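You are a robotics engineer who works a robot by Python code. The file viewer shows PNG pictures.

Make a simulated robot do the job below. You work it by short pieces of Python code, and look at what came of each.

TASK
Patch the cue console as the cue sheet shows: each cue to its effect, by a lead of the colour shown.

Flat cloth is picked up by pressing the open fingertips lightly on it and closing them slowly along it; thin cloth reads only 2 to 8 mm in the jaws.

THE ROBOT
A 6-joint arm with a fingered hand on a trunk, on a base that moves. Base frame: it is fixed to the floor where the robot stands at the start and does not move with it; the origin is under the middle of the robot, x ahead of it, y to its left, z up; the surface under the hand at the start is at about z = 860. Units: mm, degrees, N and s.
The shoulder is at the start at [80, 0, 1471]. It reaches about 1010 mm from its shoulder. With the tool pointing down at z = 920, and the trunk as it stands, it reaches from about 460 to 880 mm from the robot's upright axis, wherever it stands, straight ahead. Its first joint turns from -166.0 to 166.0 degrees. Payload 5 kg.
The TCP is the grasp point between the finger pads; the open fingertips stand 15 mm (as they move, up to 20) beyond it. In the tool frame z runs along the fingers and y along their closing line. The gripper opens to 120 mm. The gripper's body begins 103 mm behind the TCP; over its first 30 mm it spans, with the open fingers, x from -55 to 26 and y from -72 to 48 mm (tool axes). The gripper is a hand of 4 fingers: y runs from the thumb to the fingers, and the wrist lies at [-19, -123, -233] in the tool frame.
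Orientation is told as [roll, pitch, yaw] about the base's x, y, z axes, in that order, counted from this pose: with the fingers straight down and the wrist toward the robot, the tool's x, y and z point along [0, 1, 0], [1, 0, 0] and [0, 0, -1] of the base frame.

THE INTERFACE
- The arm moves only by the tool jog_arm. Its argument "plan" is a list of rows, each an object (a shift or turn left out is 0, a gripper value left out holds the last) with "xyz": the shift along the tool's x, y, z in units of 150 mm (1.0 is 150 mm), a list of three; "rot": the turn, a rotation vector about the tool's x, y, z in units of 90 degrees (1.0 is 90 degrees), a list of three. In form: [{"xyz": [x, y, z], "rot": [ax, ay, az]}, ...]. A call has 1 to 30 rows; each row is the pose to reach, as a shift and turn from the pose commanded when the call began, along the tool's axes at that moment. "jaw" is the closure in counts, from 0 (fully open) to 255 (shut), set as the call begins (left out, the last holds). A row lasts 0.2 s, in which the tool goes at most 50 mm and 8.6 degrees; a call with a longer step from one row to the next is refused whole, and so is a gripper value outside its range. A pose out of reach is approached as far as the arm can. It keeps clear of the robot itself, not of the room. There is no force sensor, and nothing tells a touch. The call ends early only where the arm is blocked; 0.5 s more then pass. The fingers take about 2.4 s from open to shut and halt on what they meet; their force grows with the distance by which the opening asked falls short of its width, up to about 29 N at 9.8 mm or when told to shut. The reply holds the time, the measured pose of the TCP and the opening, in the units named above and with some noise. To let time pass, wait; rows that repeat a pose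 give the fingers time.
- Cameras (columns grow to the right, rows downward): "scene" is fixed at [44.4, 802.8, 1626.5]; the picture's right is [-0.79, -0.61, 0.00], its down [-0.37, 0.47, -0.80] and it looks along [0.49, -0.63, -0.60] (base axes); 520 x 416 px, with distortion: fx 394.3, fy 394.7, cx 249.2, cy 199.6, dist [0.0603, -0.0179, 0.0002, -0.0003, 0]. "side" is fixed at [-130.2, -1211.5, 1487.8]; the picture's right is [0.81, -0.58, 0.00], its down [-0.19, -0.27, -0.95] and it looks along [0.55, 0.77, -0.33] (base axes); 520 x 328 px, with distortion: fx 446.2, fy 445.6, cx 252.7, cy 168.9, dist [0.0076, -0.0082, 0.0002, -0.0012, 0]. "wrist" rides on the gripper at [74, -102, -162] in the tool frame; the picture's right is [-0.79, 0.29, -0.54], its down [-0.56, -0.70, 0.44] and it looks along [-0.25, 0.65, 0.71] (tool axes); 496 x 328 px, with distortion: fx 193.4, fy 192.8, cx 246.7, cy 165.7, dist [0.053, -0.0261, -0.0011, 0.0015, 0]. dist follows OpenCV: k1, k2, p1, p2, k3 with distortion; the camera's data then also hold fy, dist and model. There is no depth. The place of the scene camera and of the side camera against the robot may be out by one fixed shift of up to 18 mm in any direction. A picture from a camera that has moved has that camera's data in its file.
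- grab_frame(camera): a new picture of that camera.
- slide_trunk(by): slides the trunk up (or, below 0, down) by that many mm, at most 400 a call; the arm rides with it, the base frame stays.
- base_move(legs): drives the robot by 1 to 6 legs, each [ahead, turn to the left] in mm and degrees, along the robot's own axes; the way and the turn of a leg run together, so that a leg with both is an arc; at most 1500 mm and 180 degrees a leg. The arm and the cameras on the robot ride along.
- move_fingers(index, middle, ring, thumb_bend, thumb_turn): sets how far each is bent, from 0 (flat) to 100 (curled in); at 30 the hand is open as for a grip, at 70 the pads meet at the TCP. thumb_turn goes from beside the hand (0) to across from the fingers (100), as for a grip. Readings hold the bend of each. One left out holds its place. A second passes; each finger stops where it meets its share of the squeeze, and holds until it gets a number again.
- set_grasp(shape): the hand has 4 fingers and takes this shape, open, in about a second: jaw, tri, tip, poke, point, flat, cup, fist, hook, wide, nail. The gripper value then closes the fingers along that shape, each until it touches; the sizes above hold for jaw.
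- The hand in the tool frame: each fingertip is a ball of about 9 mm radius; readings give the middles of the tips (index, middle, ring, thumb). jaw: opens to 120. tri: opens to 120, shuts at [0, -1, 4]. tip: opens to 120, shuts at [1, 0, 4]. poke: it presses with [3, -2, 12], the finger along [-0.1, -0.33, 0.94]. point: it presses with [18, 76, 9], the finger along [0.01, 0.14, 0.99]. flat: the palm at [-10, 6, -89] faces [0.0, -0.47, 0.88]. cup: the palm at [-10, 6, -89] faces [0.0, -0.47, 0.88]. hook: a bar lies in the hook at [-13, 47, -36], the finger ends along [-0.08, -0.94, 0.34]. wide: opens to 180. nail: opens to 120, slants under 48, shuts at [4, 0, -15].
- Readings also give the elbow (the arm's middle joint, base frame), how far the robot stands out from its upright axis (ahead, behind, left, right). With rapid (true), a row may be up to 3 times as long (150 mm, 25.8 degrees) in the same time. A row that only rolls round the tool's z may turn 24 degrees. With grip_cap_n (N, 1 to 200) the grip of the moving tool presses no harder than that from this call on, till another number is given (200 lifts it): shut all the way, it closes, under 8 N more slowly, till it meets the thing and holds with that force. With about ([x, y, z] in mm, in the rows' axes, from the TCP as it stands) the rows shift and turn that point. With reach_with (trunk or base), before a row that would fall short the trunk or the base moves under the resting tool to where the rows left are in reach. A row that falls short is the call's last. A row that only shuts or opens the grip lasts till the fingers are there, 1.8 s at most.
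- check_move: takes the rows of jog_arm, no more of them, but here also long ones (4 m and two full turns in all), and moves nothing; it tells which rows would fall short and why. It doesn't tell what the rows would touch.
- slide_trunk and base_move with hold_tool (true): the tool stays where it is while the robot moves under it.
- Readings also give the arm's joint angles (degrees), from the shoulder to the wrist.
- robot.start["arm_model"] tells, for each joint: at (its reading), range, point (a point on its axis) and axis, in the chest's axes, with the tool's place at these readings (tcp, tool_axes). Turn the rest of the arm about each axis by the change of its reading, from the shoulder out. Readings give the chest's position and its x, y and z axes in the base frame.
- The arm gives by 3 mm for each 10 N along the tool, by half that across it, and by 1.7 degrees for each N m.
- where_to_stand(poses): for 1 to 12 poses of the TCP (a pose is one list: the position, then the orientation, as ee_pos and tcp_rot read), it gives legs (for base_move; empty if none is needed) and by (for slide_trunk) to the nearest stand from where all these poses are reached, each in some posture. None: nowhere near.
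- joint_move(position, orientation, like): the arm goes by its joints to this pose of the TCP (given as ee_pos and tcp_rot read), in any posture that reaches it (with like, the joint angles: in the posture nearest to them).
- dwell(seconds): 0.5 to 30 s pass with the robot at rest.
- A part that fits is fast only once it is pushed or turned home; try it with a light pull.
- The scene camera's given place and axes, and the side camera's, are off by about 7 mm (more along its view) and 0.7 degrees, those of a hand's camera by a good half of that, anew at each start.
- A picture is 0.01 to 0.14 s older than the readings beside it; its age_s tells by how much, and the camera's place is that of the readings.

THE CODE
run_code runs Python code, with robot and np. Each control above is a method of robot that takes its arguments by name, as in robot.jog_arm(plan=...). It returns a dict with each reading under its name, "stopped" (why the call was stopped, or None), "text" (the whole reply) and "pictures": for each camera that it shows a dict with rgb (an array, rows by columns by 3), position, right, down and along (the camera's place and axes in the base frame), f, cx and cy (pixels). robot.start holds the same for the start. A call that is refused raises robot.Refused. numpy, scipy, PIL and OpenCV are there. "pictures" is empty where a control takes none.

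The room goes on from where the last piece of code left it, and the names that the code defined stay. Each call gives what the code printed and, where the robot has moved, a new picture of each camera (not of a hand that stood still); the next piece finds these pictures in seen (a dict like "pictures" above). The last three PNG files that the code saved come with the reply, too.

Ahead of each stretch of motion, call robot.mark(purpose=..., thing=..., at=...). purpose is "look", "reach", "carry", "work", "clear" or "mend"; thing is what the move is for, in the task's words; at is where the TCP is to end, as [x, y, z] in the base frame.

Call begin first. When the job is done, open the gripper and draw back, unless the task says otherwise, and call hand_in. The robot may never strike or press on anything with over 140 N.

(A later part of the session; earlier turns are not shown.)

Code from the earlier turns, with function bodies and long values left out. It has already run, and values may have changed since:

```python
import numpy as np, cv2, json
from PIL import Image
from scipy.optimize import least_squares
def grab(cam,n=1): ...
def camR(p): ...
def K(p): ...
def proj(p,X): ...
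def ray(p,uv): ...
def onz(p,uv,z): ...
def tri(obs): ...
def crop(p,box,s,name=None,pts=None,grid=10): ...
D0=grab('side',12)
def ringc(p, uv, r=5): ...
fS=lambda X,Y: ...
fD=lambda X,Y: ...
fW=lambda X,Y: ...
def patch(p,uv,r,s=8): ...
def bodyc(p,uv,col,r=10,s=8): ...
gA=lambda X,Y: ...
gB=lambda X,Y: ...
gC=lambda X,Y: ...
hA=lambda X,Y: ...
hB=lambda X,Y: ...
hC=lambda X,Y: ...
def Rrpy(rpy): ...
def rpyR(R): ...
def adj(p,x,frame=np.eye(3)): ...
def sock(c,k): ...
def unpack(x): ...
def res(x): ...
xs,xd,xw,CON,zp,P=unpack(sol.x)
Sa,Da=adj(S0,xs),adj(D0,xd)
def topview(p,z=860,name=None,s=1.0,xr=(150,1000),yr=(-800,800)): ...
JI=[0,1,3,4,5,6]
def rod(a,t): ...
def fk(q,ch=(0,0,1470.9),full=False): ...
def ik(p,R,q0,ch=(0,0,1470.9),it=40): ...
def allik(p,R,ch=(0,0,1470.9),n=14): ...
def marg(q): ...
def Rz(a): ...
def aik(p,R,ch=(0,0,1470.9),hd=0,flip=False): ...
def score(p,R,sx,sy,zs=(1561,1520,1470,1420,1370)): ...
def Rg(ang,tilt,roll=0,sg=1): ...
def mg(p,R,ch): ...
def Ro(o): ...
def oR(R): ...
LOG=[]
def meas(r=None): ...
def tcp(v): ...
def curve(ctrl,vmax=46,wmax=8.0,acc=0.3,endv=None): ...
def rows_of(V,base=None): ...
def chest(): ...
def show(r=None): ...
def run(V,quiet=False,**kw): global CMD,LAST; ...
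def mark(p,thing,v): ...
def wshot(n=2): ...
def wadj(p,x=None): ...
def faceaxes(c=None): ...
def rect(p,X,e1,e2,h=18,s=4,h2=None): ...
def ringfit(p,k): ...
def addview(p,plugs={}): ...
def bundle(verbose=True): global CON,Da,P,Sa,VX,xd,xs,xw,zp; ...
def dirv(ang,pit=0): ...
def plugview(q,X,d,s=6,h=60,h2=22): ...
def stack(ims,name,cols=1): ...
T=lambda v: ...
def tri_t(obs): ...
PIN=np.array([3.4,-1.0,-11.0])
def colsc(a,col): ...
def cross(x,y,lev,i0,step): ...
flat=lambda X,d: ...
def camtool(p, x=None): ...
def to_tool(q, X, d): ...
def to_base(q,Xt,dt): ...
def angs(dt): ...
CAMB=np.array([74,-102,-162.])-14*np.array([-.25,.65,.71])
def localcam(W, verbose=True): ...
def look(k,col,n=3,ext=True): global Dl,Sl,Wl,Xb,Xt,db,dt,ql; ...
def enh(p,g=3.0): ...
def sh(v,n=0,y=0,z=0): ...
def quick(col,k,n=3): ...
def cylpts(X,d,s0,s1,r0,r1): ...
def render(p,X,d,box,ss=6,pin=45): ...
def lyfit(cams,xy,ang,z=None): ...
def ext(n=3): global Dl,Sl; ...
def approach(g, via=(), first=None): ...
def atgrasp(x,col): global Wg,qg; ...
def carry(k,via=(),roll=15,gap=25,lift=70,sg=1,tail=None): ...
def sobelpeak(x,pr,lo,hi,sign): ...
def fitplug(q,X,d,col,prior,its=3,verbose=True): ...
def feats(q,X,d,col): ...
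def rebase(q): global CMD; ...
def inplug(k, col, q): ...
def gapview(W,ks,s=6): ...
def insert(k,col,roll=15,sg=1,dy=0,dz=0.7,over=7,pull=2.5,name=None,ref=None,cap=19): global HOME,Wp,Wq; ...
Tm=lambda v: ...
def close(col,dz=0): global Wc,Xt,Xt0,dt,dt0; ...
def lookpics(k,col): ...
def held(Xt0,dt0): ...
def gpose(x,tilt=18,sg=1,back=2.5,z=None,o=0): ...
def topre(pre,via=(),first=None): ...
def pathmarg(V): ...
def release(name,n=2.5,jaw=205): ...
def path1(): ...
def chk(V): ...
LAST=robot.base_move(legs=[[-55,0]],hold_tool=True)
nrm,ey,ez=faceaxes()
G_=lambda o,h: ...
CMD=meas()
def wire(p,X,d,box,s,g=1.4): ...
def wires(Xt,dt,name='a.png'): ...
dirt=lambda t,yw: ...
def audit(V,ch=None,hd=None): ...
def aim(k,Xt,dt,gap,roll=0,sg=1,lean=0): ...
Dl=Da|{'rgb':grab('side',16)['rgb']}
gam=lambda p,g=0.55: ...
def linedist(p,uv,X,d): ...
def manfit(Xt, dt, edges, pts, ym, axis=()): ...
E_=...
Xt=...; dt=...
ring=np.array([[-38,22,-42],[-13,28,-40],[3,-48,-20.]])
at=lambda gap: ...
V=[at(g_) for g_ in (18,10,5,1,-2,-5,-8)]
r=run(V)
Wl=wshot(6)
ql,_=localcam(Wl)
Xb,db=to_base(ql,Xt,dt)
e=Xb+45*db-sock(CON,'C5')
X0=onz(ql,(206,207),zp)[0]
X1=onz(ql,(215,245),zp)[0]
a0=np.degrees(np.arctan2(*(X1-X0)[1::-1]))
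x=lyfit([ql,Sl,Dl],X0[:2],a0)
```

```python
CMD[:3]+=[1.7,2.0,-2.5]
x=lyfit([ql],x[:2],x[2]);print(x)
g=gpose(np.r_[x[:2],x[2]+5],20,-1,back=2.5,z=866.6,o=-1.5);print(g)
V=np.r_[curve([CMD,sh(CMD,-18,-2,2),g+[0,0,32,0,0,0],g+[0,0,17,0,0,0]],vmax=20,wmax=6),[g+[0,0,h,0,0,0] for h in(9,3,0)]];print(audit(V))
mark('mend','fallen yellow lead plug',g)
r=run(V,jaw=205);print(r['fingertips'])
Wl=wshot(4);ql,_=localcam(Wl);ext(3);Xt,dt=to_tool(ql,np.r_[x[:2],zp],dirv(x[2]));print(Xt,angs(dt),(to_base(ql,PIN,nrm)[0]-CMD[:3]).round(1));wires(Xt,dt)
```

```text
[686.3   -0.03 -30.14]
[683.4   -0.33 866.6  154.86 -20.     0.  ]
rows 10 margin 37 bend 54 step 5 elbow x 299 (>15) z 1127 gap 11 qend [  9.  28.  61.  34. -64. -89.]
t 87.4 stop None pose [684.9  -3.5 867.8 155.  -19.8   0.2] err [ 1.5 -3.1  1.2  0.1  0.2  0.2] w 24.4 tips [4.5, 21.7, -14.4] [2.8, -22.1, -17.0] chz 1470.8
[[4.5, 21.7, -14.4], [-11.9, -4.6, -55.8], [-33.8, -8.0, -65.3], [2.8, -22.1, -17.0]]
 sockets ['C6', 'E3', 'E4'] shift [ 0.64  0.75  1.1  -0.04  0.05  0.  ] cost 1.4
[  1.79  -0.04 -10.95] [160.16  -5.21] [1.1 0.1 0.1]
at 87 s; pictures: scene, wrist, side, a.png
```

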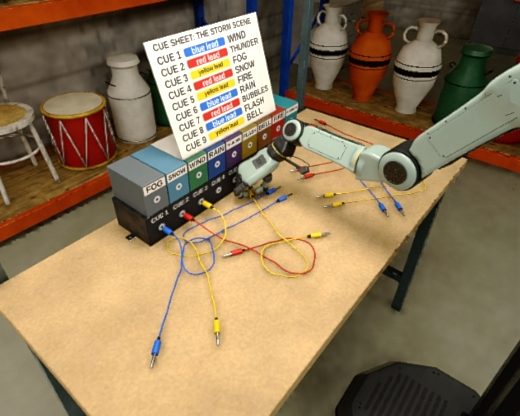

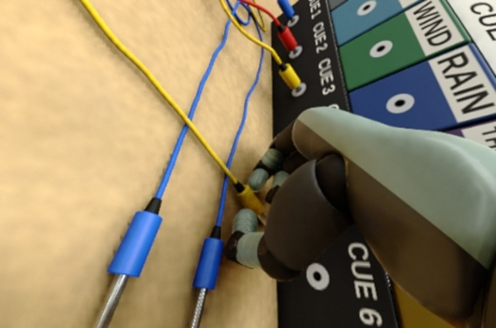

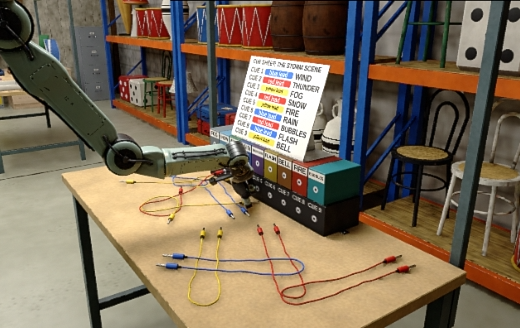

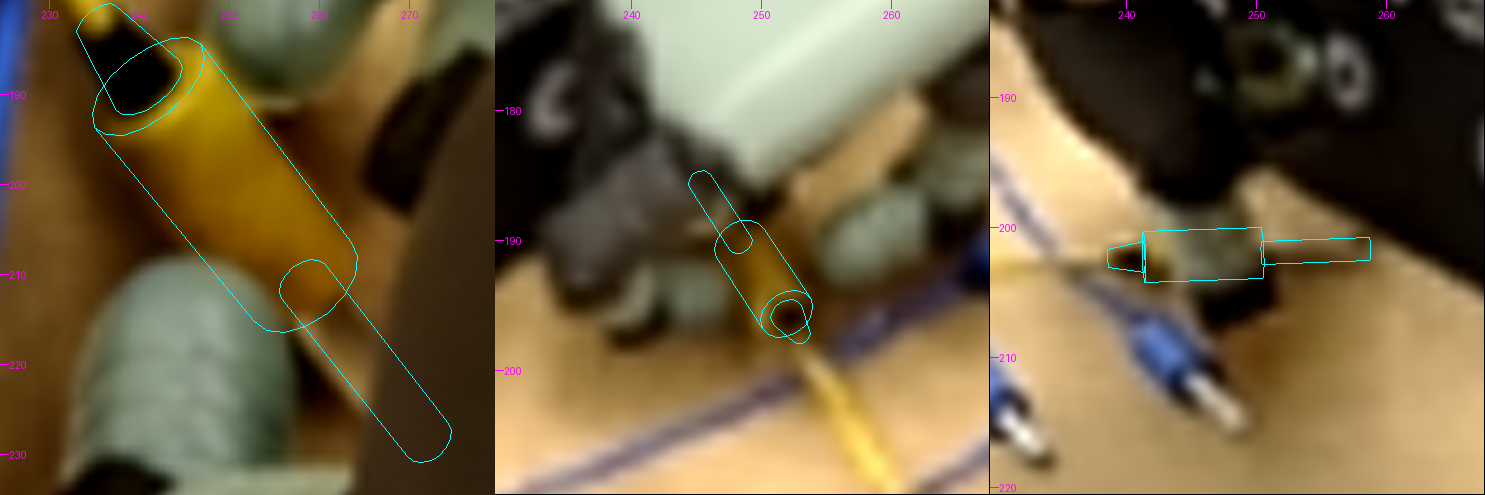

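```python
r=run([CMD+[0,0,-0.3,0,0,0]],jaw=255,grip_cap_n=5);print(r['fingertips'])
Wl=Wc=wshot(6);ql,_=localcam(Wl);ext(3)
def edgefit(q,X,d,col,prior,its=4,verbose=True):
    # tool-frame fit of a plug seen from behind: silhouette edges of the body by colour, and the front rim
    for it in range(its):
        e2=np.cross(X-q['position'],d);e2/=np.linalg.norm(e2);a,_=rect(q,X,d,e2,40,10,14);Vv=np.arange(-140,141)/10;U=np.arange(-400,401)/10
        R_,G_,B_=[a[...,i] for i in range(3)];S_=R_+G_+B_+25
        cs={'y':(G_-B_)/S_,'b':(B_-R_)/S_,'r':(R_-G_)/S_}[col];E=[]
        for u,sd in [(u,-1) for u in(-4,-1,2,5,8,11,14)]+[(u,1) for u in(-15,-13,-11,-9)]:
            i=int((u+40)*10);pr=cs[:,i-8:i+8].mean(1);v,g_=sobelpeak(Vv,pr,min(sd*4.5,sd*9.5),max(sd*4.5,sd*9.5),-sd)
            if g_>0.025: E.append((u,v,ray(q,proj(q,X+u*d+v*e2))[0]))
        Lm=a.mean(2);T=[]
        for u in(-24,-22,-20):
            i=int((u+40)*10);pr=Lm[:,i-8:i+8].mean(1);v0,g0=sobelpeak(Vv,pr,-6.5,-1,-1);v1,g1=sobelpeak(Vv,pr,1,6.5,1)
            if min(g0,g1)>3: T.append((u,(v0+v1)/2,ray(q,proj(q,X+u*d+(v0+v1)/2*e2))[0]))
        # the tail's dark blob ends toward the body
        pr=Lm[125:155].mean(0);ub,_=sobelpeak(U,pr,-19,-6,1);C=q['position'];w_=(X-C)/np.linalg.norm(X-C);cot=(w_@d)/np.sqrt(1-(w_@d)**2);ub_pred=-15.3+4.0*cot
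        X0,d0=X.copy(),d.copy()
        def res(x):
            X=x[:3];d=dirt(x[3],x[4]);f=lambda r_:(np.cross(r_,d)/np.linalg.norm(np.cross(r_,d)))@(X-C)
            return np.r_[[(abs(f(r_))-7.1)/0.25 for _,_,r_ in E],[f(r_)/0.3 for _,_,r_ in T],(((X-X0)@d0-cot*0)-(ub-ub_pred))/1.5,prior(X,d)]
        s_=least_squares(res,np.r_[X,np.degrees(np.arctan2(d[2],-d[0])),np.degrees(np.arcsin(d[1]))],loss='soft_l1');X=s_.x[:3];d=dirt(*s_.x[3:])
    if verbose: print(' edgefit',s_.x,'cost %.1f'%s_.cost,[(u,round(v,1)) for u,v,_ in E],[(u,round(v,1)) for u,v,_ in T],round(ub-ub_pred,1))
    return X,d
up=Ro(meas()[3:]).T@[0,0,1.];hz=to_tool(ql,np.r_[CMD[:2],zp],nrm)[0]@up;ft=LAST['fingertips'];ym=(ft[0][1]+ft[3][1])/2-0.9
Xt0,dt0=edgefit(camtool(Wc),np.array([1.8,ym,-10.5]),dirt(20,0),'y',lambda X,d:[(X@up-hz)/0.6,(X[1]-ym)/0.8,(d@up)/0.004]);print(ym,hz,Xt0@up)
Xt,dt=Xt0.copy(),dt0.copy();wires(Xt,dt)
```

```text
t 88.9 stop None pose [685.2  -3.4 867.4 155.  -19.8   0.2] err [ 1.8 -3.   1.1  0.1  0.2  0.2] w 9.9 tips [5.8, 11.6, -14.9] [1.7, -16.7, -17.4] chz 1470.8
[[5.8, 11.6, -14.9], [-12.6, -4.7, -61.9], [-33.0, -8.2, -70.8], [1.7, -16.7, -17.4]]
 sockets ['C6', 'E3', 'E4'] shift [ 0.61  0.84  1.12 -0.03  0.04 -0.  ] cost 1.3
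 edgefit [  4.05  -3.45 -12.77  19.8    3.05] cost 23.5 [(-4, np.float64(-7.9)), (-1, np.float64(-8.0)), (2, np.float64(-7.4)), (5, np.float64(-6.4)), (8, np.float64(-7.1)), (11, np.float64(-6.9)), (14, np.float64(-6.5)), (-15, np.float64(7.7)), (-13, np.float64(7.8)), (-11, np.float64(7.8)), (-9, np.float64(5.0))] [(-24, np.float64(-0.4)), (-22, np.float64(-0.2)), (-20, np.float64(0.0))] -0.6
-3.4499999999999997 10.13586142193237 10.65047534529142
at 89 s; pictures: scene, wrist, side, a.png
```

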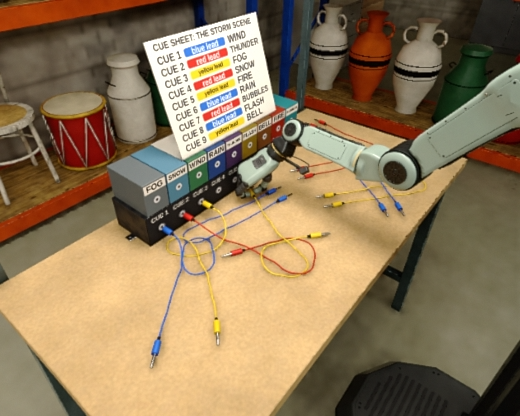

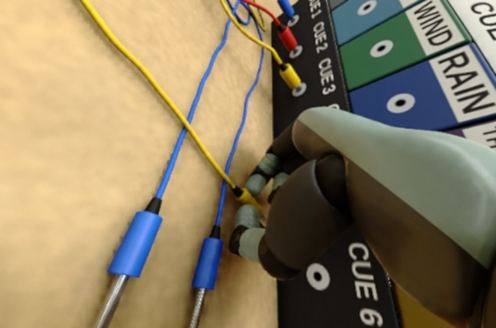

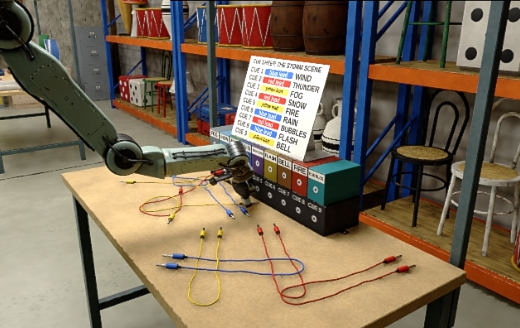

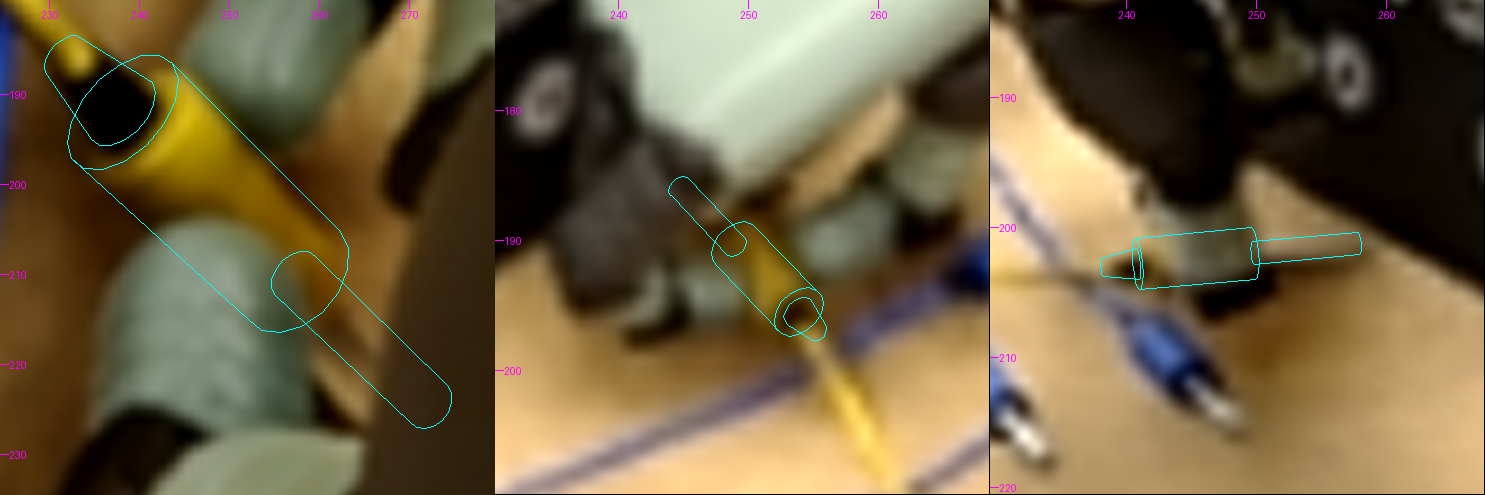

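```python
Xt=np.array([2.3,-3.4,-11.3]);dt=dirt(19.8,-1.5)
at=lambda gap:aim('C5',Xt,dt,gap,-10,-1);b=CMD.copy()
V=np.r_[[b+[0,0,7,0,0,0],sh(b,-2,0,15)],curve([sh(b,-2,0,15),sh(b,-16,3,34)+[0,0,0,8,0,3],at(40),at(26)],vmax=16,wmax=6),[at(19),at(13),at(9)]];print(audit(V))
mark('mend','yellow lead plug to CUE 5',V[-1])
r=run(V,grip_cap_n=7);print(r['fingertips'])
def rearpics():
    global Wl,ql,Dl,Sl,Xb,db
    Wl=wshot(8);ql,_=localcam(Wl);Dl=Da|{'rgb':grab('side',12)['rgb']};Xb,db=to_base(ql,Xt,dt);print(' hand err',(to_base(ql,PIN,nrm)[0]-CMD[:3]).round(1))
    rearshow()
def rearshow():
    Xb,db=to_base(ql,Xt,dt);e=proj(Da,Xb+30*db)[0].round();bx=(e[0]-19,e[1]-8,e[0]+15,e[1]+9)
    a=wire(gam(ql,0.5),Xb,db,(228,183,272,229),16,1.1)
    b=wire(gam(Dl,0.45),Xb,db,bx,21,1.35);c=crop(Dl|{'rgb':np.clip(128+(Dl['rgb']-D0['rgb'])*5,0,255)},bx,21,pts=proj(Da,[Xb+45*db,Xb+25*db]),grid=5)
    o=Image.new('RGB',(1430,736));o.paste(a,(0,0));o.paste(b,(710,0));o.paste(c,(710,368));o.save('a.png')
rearpics();e=Xb+45*db-sock(CON,'C5');print(e@nrm,e@ey,e@ez)
```

```text
rows 12 margin 33 bend 56 step 4 elbow x 297 (>15) z 1126 gap 16 qend [   6.   36.   56.   30.  -79. -107.]
t 91.8 stop None pose [687.8  12.7 902.8 180.5 -19.7  10.1] err [ 0.7 -2.9  0.1  0.1 -0.2  0.1] w 7.5 tips [4.9, 12.4, -13.9] [2.3, -16.7, -17.1] chz 1470.8
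[[4.9, 12.4, -13.9], [-11.8, -1.5, -68.5], [-32.8, -5.3, -77.7], [2.3, -16.7, -17.1]]
 sockets ['E1', 'E2'] shift [ 0.02 -0.05  0.93  0.02  0.01  0.01] cost 0.5
 hand err [-0.6 -0.6 -0.2]
-9.60407761559503 -0.5167085152206544 -0.07523542171406916
at 92 s; pictures: scene, wrist, side, a.png
```

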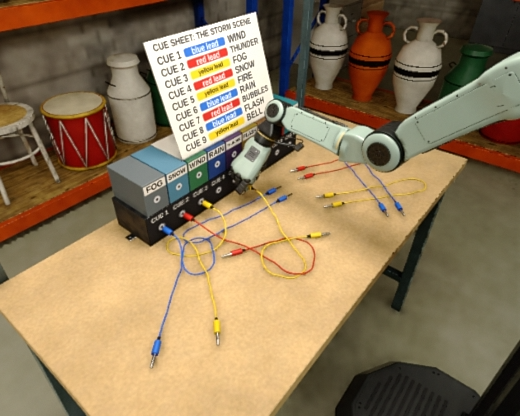

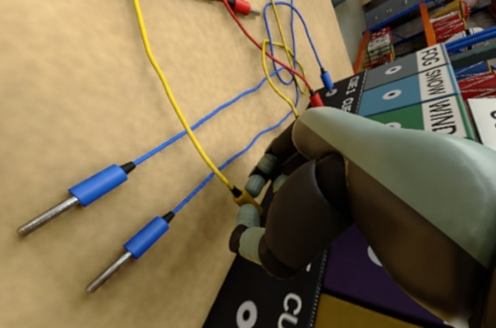

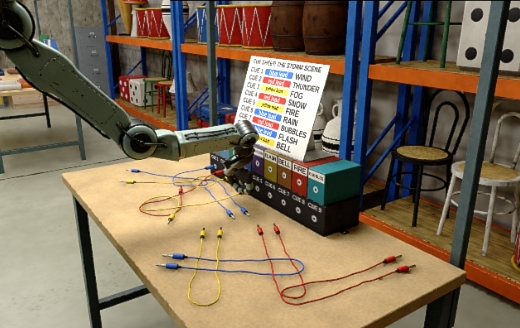

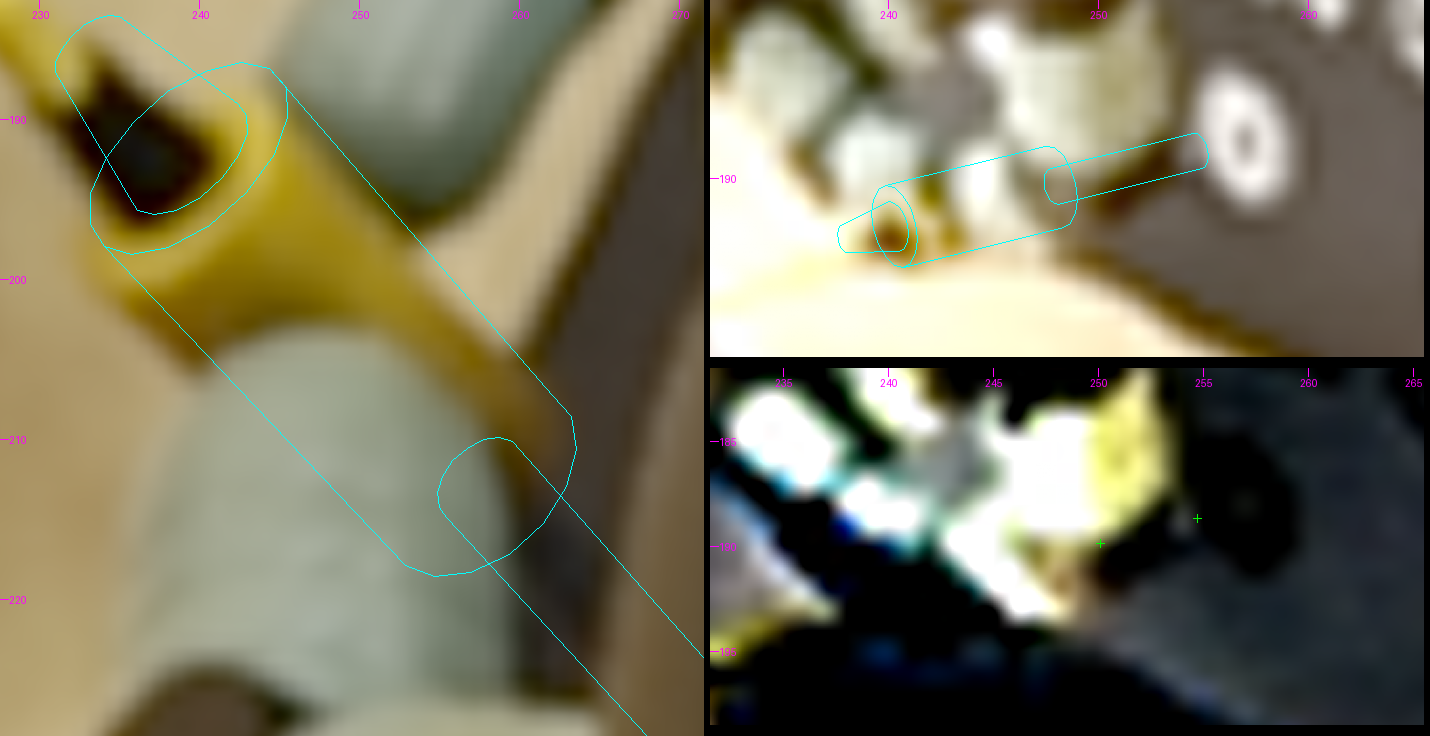

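```python
ft=LAST['fingertips'];ym=(ft[0][1]+ft[3][1])/2-0.9
def rearprior(ym,t0,sd=1.2): return lambda X,d:[((X+((np.array([3.8,0,-15.8])-X)@d)*d)[1]-ym)/0.6,(np.degrees(np.arctan2(d[2],-d[0]))-t0)/sd]
Xt,dt=edgefit(camtool(Wl),Xt,dt,'y',rearprior(ym,19.3))
Xb,db=to_base(ql,Xt,dt);e=Xb+45*db-sock(CON,'C5');print(e@nrm,e@ey,e@ez)
bx=(252,203,272,229);p1=ql|{'rgb':np.clip(ql['rgb']*7,0,255)};qc,_=localcam(Wc);Xc,dc=to_base(qc,Xt,dt)
stack([wire(p1,Xb,db,bx,22,1.0),wire(gam(qc,0.6),Xc,dc,(228,183,272,229),12,1.2),wire(gam(ql,0.6),Xb,db,(228,183,272,229),12,1.2)],'a.png',3)
```

```text
edgefit [ 2.85 -3.1  -8.81 19.29  0.44] cost 23.2 [(-4, np.float64(-9.1)), (-1, np.float64(-8.7)), (2, np.float64(-6.8)), (5, np.float64(-6.8)), (8, np.float64(-6.9)), (11, np.float64(-7.0)), (14, np.float64(-9.5)), (-15, np.float64(7.0)), (-13, np.float64(7.3)), (-11, np.float64(7.0)), (-9, np.float64(7.0))] [(-24, np.float64(0.0)), (-22, np.float64(0.1)), (-20, np.float64(0.1))] 0.1
-9.31470789860408 0.9148928111101288 -2.494030978549631
 sockets ['C6', 'E3', 'E4'] shift [ 0.61  0.84  1.12 -0.03  0.04 -0.  ] cost 1.3
at 92 s; pictures: a.png
```

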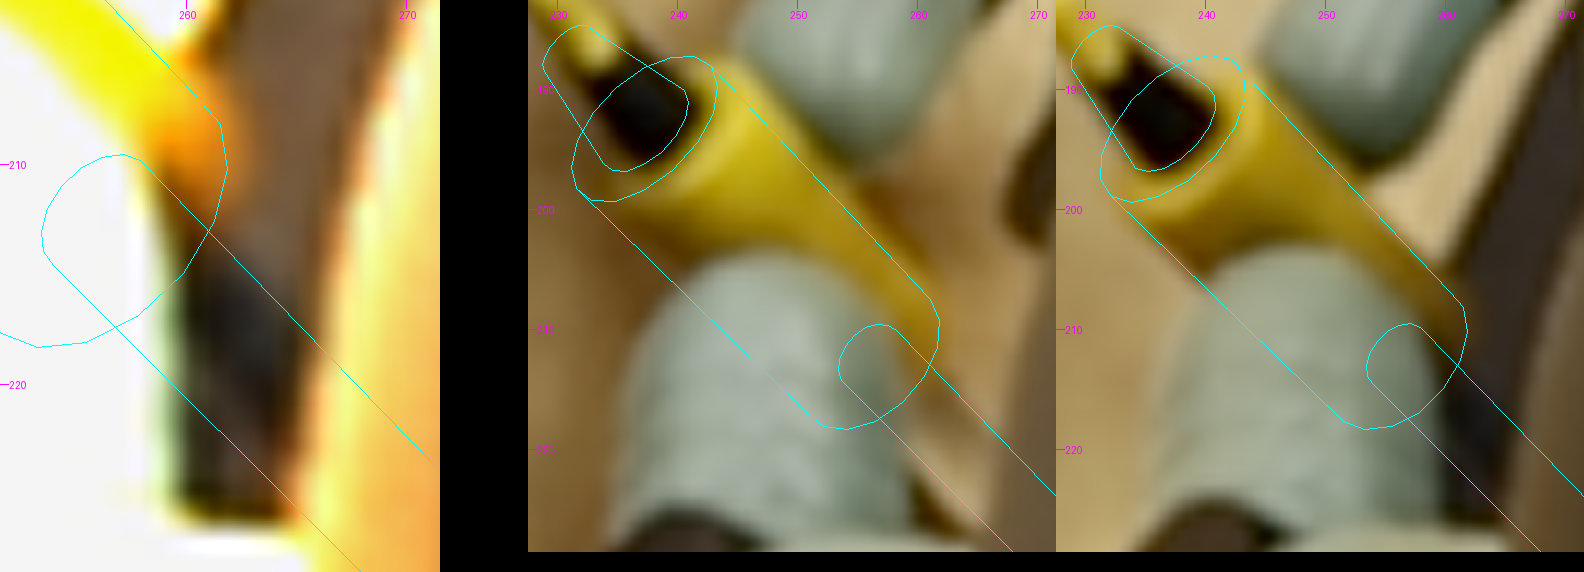

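```python
Xb,db=to_base(ql,Xt,dt);print(proj(Da,Xb-19*db),'seen 240.1 192.8')
Xt=Xt+0.7*dt;dt=dirt(18.7,-0.1)
Xb,db=to_base(ql,Xt,dt);e=Xb+45*db-sock(CON,'C5');print(e@nrm,e@ey,e@ez)
CMD[:3]+=[-0.3,-0.7,-0.1]
at=lambda gap:aim('C5',Xt,dt,gap,-10,-1)
V=[at(g_) for g_ in (5,2,-0.5,-2,-3.5)];print(V[0]-CMD)
mark('work','yellow lead plug into CUE 5',at(-17.5))
r=run(V);print(r['fingertips'][0],r['fingertips'][3]);Wprev=Wl
rearpics();print(edgefit(camtool(Wl),Xt,dt,'y',rearprior(ym,18.7)))
```

```text
[[239.87 193.21]] seen 240.1 192.8
-8.609373239705024 0.6085236673068416 -1.9584295694389766
[ 3.37  0.8   2.67 -1.42  0.85  0.  ]
t 93.3 stop None pose [700.1  13.7 906.9 179.1 -18.8   9.9] err [ 1.5 -1.7  1.5  0.1 -0.1 -0.1] w 7.1 tips [4.9, 12.4, -13.9] [2.4, -15.8, -16.4] chz 1470.8
[4.9, 12.4, -13.9] [2.4, -15.8, -16.4]
 sockets ['E1', 'E2'] shift [-0.33 -0.39  1.4   0.01  0.01  0.02] cost 1.0
 hand err [1.3 1.3 1. ]
 edgefit [  4.89  -5.72 -14.62  19.09   2.36] cost 10.7 [(-4, np.float64(-7.4)), (-1, np.float64(-7.7)), (2, np.float64(-7.4)), (5, np.float64(-7.2)), (8, np.float64(-6.9)), (11, np.float64(-7.0)), (14, np.float64(-6.9)), (-15, np.float64(7.6)), (-13, np.float64(7.7)), (-11, np.float64(7.5)), (-9, np.float64(7.5))] [(-24, np.float64(-0.2)), (-22, np.float64(-0.1)), (-20, np.float64(0.1))] -0.8
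(array([  4.89,  -5.72, -14.62]), array([-0.94,  0.04,  0.33]))
at 93 s; pictures: scene, wrist, side, a.png
```

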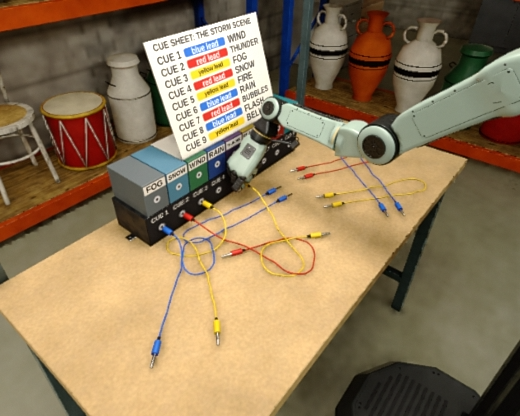

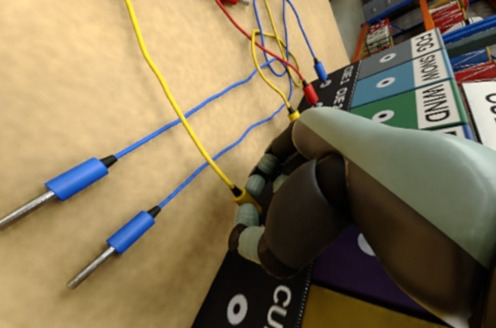

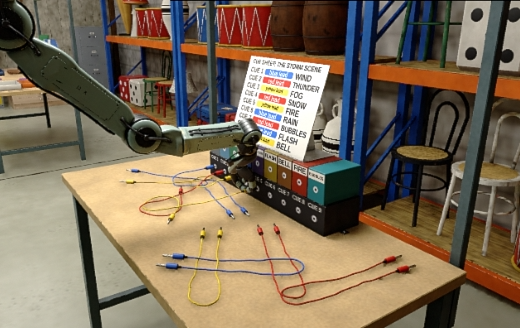

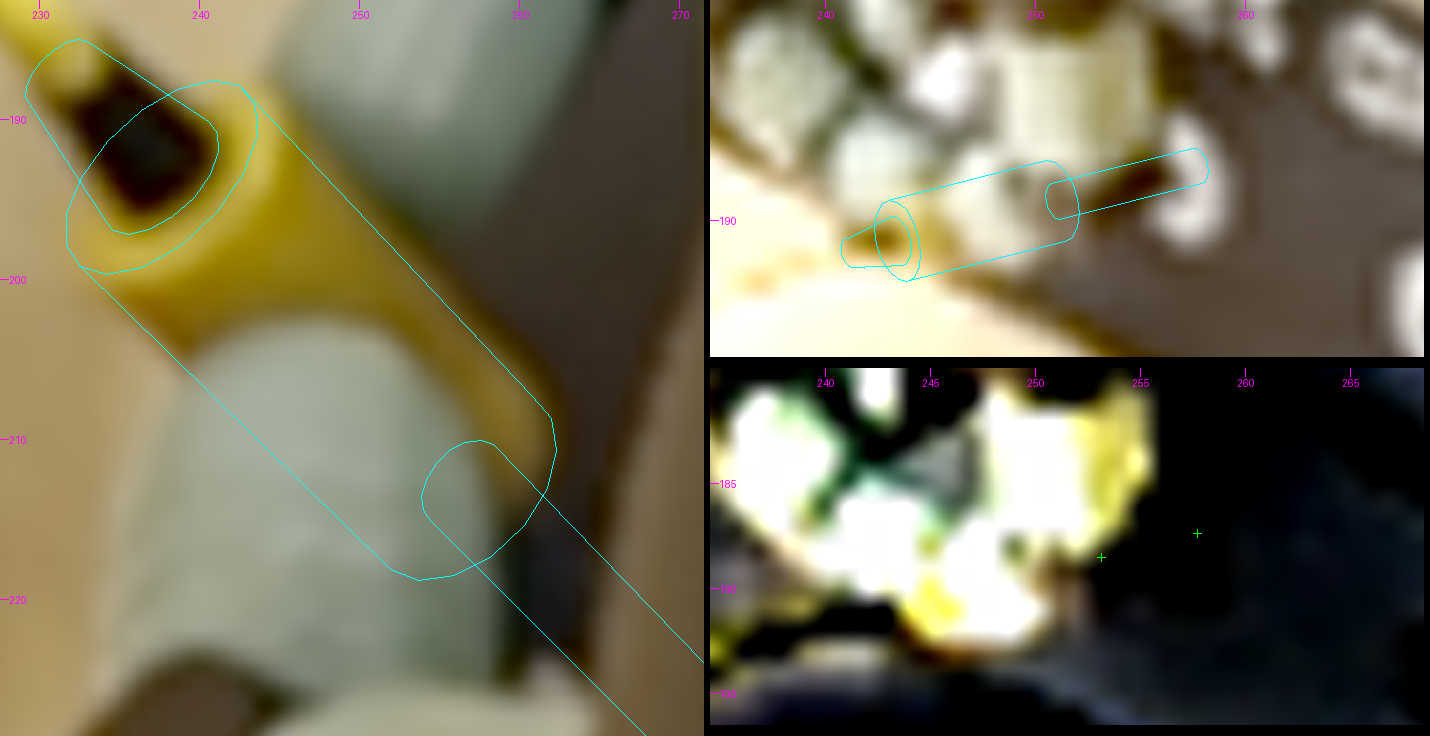

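```python
CMD[:3]+=[0.8,0.4,0.7]
def pivoted(Xt,dt,t):
    s0=(np.array([3.8,0,-14.])-Xt)@dt;Xp=Xt+s0*dt;d=dirt(t,np.degrees(np.arcsin(dt[1])));return Xp-s0*d,d
V=[aim('C5',*pivoted(Xt,dt,t),-d_,-10,-1) for t,d_ in((21,6.5),(24,8.7),(27.5,11.2),(31,13.6),(34.5,15.6),(37,16.8))];print(audit(V))
r=run(V);print(r['fingertips'][0],r['fingertips'][3]);Xt_e,dt_e=Xt.copy(),dt.copy();Xt,dt=pivoted(Xt,dt,37)
rearpics()
```

```text
rows 6 margin 38 bend 53 step 3 elbow x 309 (>15) z 1133 gap 6 qend [   7.   29.   64.   35.  -68. -118.]
t 95.0 stop None pose [711.   12.3 906.5 179.1 -37.4  10.1] err [-0.3 -2.9  0.9  0.1 -0.4  0.1] w 7.1 tips [4.9, 12.4, -13.9] [4.8, -15.3, -16.4] chz 1470.8
[4.9, 12.4, -13.9] [4.8, -15.3, -16.4]
 sockets ['E1', 'E2', 'E5'] shift [ 0.62  0.14  0.71 -0.05  0.01  0.03] cost 0.8
 hand err [-1.3  0.4 -0.2]
at 95 s; pictures: scene, wrist, side, a.png
```

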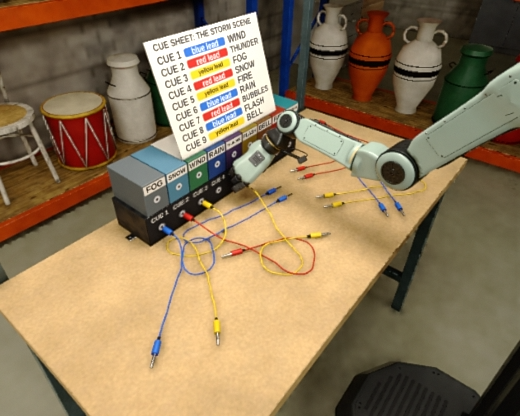

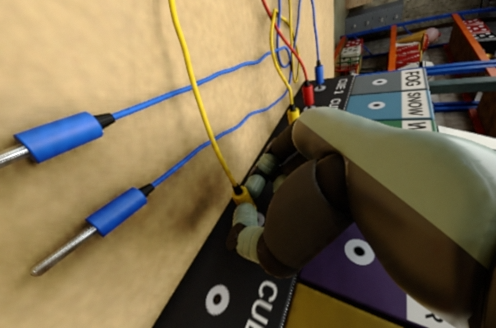

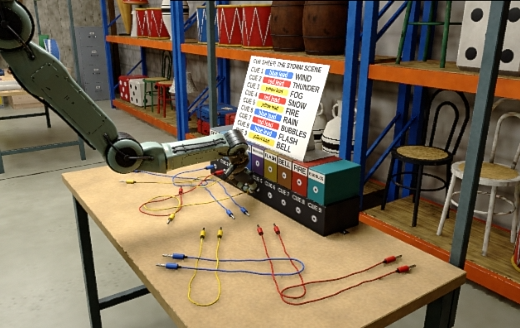

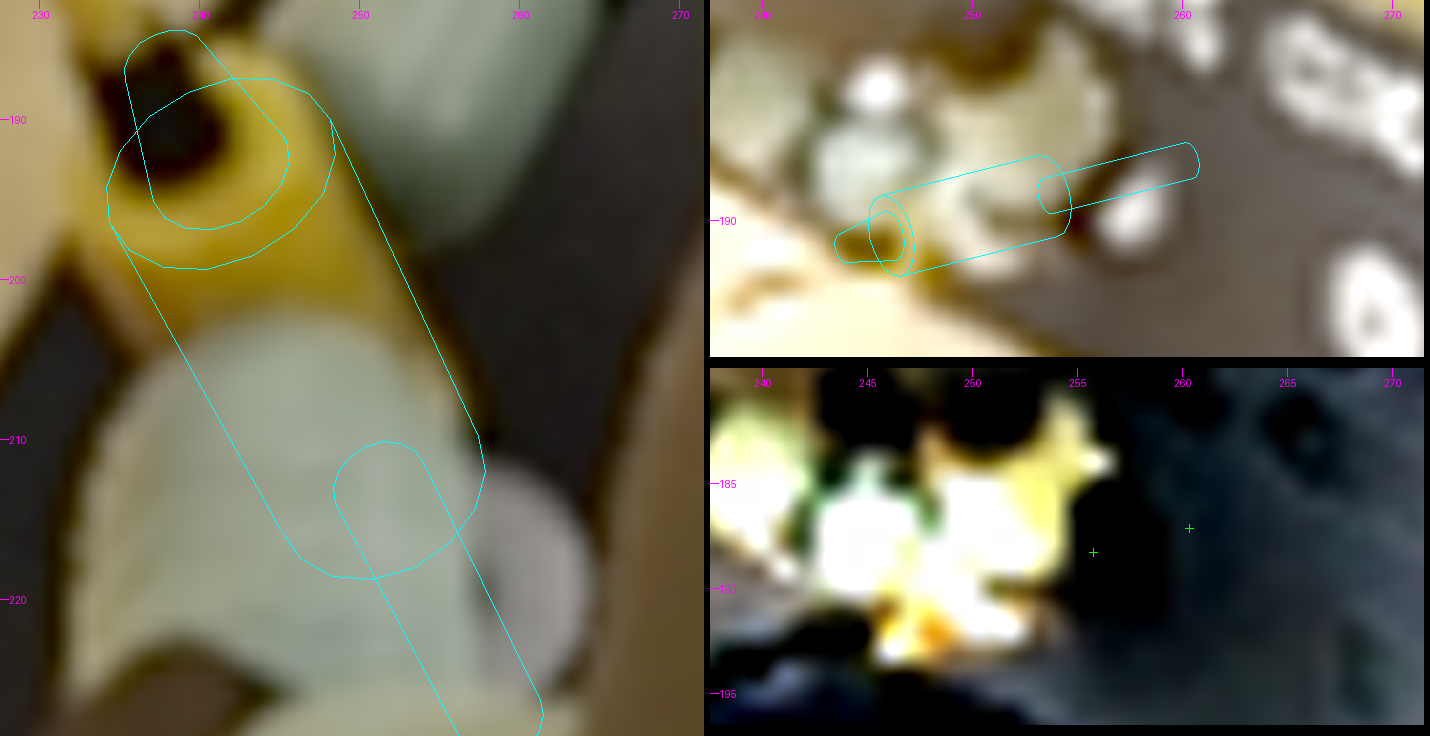

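```python
V=[aim('C5',*pivoted(Xt_e,dt_e,t),-d_,-10,-1) for t,d_ in((39,18),(41,21),(41,24),(41,27),(41,27))];print(audit(V))
r=run(V,grip_cap_n=19);print(r['fingertips'][0],r['fingertips'][3]);Xt,dt=pivoted(Xt_e,dt_e,41)
def seatpics(ks,W=None):
    # plugs drawn where they would be when home, in the wrist and both fixed cameras
    ext(5);W=W or wshot(4);q,_=localcam(W,False);ims=[];print(' load',(to_base(q,PIN,nrm)[0]-CMD[:3]).round(1))
    for k in ks:
        X=sock(CON,k)-26.8*nrm;w=proj(q,X)[0];c=proj(Sa,X)[0];e=proj(Da,X)[0]
        ims+=[wire(gam(q,0.6),X,nrm,(w[0]-24,w[1]-24,w[0]+24,w[1]+24),10,1.1),wire(gam(Sl,0.7),X,nrm,(c[0]-15,c[1]-15,c[0]+15,c[1]+15),16,1.1),wire(gam(Dl,0.7),X,nrm,(e[0]-15,e[1]-15,e[0]+15,e[1]+15),16,1.1)]
    stack(ims,'a.png',3)
seatpics(['C5','C3'])
```

```text
rows 5 margin 49 bend 63 step 2 elbow x 302 (>15) z 1129 gap 3 qend [   7.   29.   63.   37.  -64. -122.]
t 96.4 stop None pose [719.8  12.5 909.8 178.7 -41.3   9.8] err [-1.6 -2.6  4.1 -0.3 -0.3 -0.2] w 6.1 tips [14.6, 10.4, -13.6] [4.8, -15.3, -16.4] chz 1470.6
[14.6, 10.4, -13.6] [4.8, -15.3, -16.4]
 load [-1.   1.2  3. ]
at 96 s; pictures: scene, wrist, side, a.png
```

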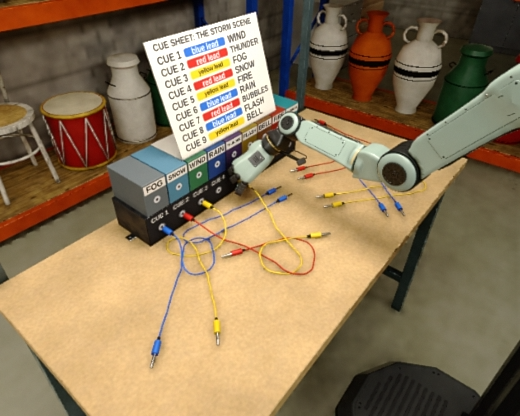

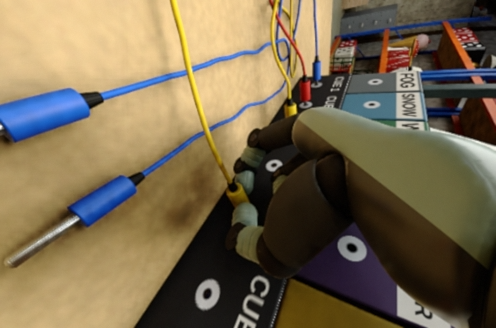

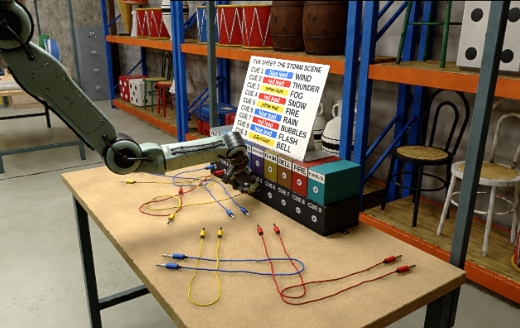

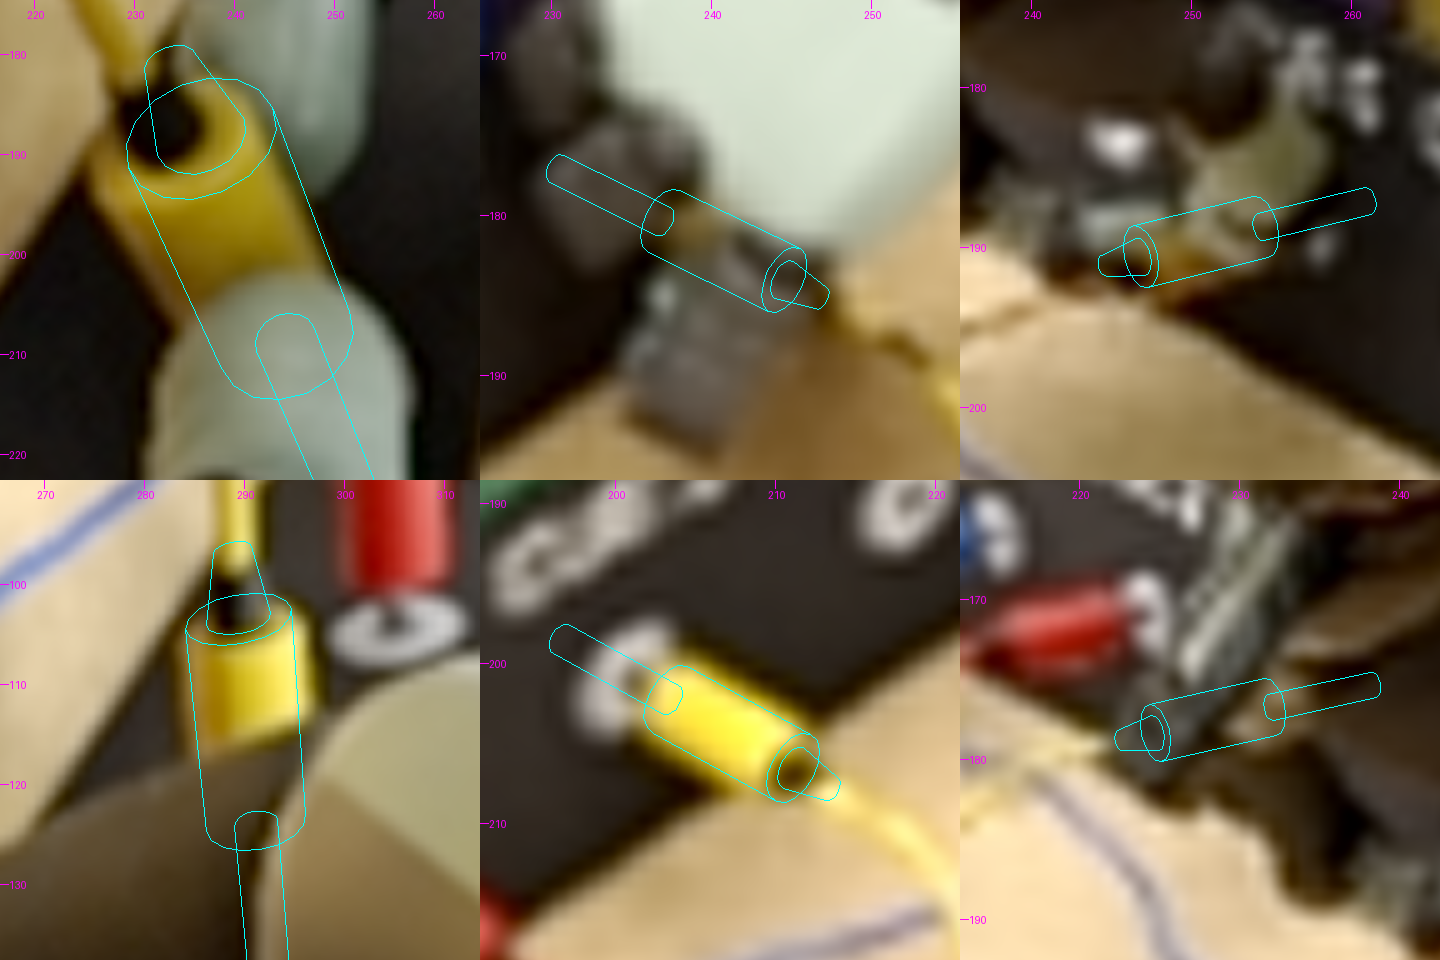

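```python
b=CMD.copy()
r=run([sh(b,0,0.5,3),sh(b,0.5,1,5.5),sh(b,2,1,6),sh(b,2,1,6)],grip_cap_n=13);print(r['fingertips'][0],r['fingertips'][3])
seatpics(['C5'])
```

```text
t 97.3 stop None pose [723.6  14.8 910.7 179.2 -41.4  10. ] err [ 0.2 -1.2 -1.   0.2 -0.4 -0. ] w 4.8 tips [5.9, 10.5, -13.6] [6.4, -15.7, -15.9] chz 1470.7
[5.9, 10.5, -13.6] [6.4, -15.7, -15.9]
 load [-1.2  1.1 -1.1]
at 97 s; pictures: scene, wrist, side, a.png
```

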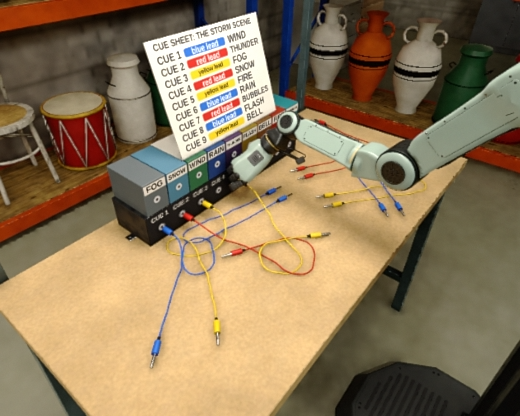

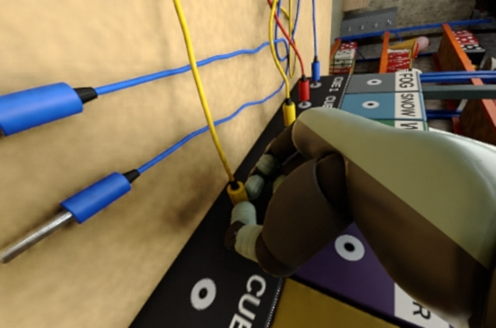

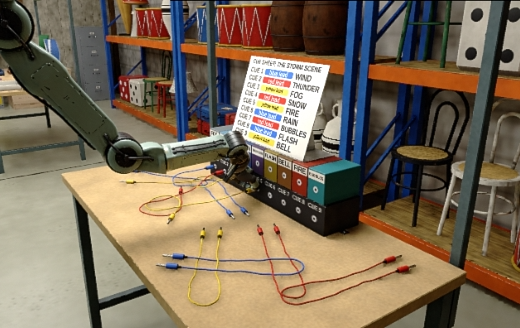

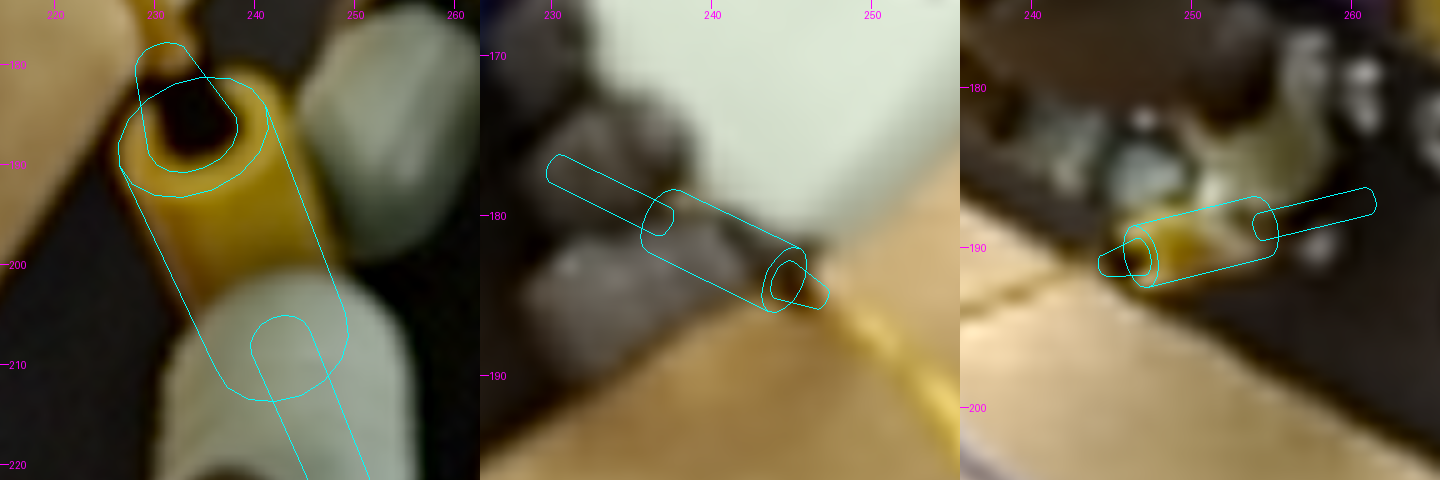

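```python
b=CMD.copy();Wp=wshot(4);Dp=Da|{'rgb':grab('side',8)['rgb']}
mark('work','light pull on the yellow plug in CUE 5',sh(b,-8))
r=run([sh(b,-3,0,-1),sh(b,-6,0,-2),sh(b,-8,0,-2)],grip_cap_n=8);print(r['fingertips'][0],r['fingertips'][3])
seatpics(['C5'])
```

```text
t 98.3 stop None pose [717.1  14.2 910.7 179.1 -41.3   9.9] err [ 1.7 -2.   1.   0.1 -0.3 -0.1] w 4.8 tips [5.3, 10.7, -13.3] [4.5, -14.5, -17.2] chz 1470.9
[5.3, 10.7, -13.3] [4.5, -14.5, -17.2]
 load [2.2 0.5 0.4]
at 98 s; pictures: scene, wrist, side, a.png
```

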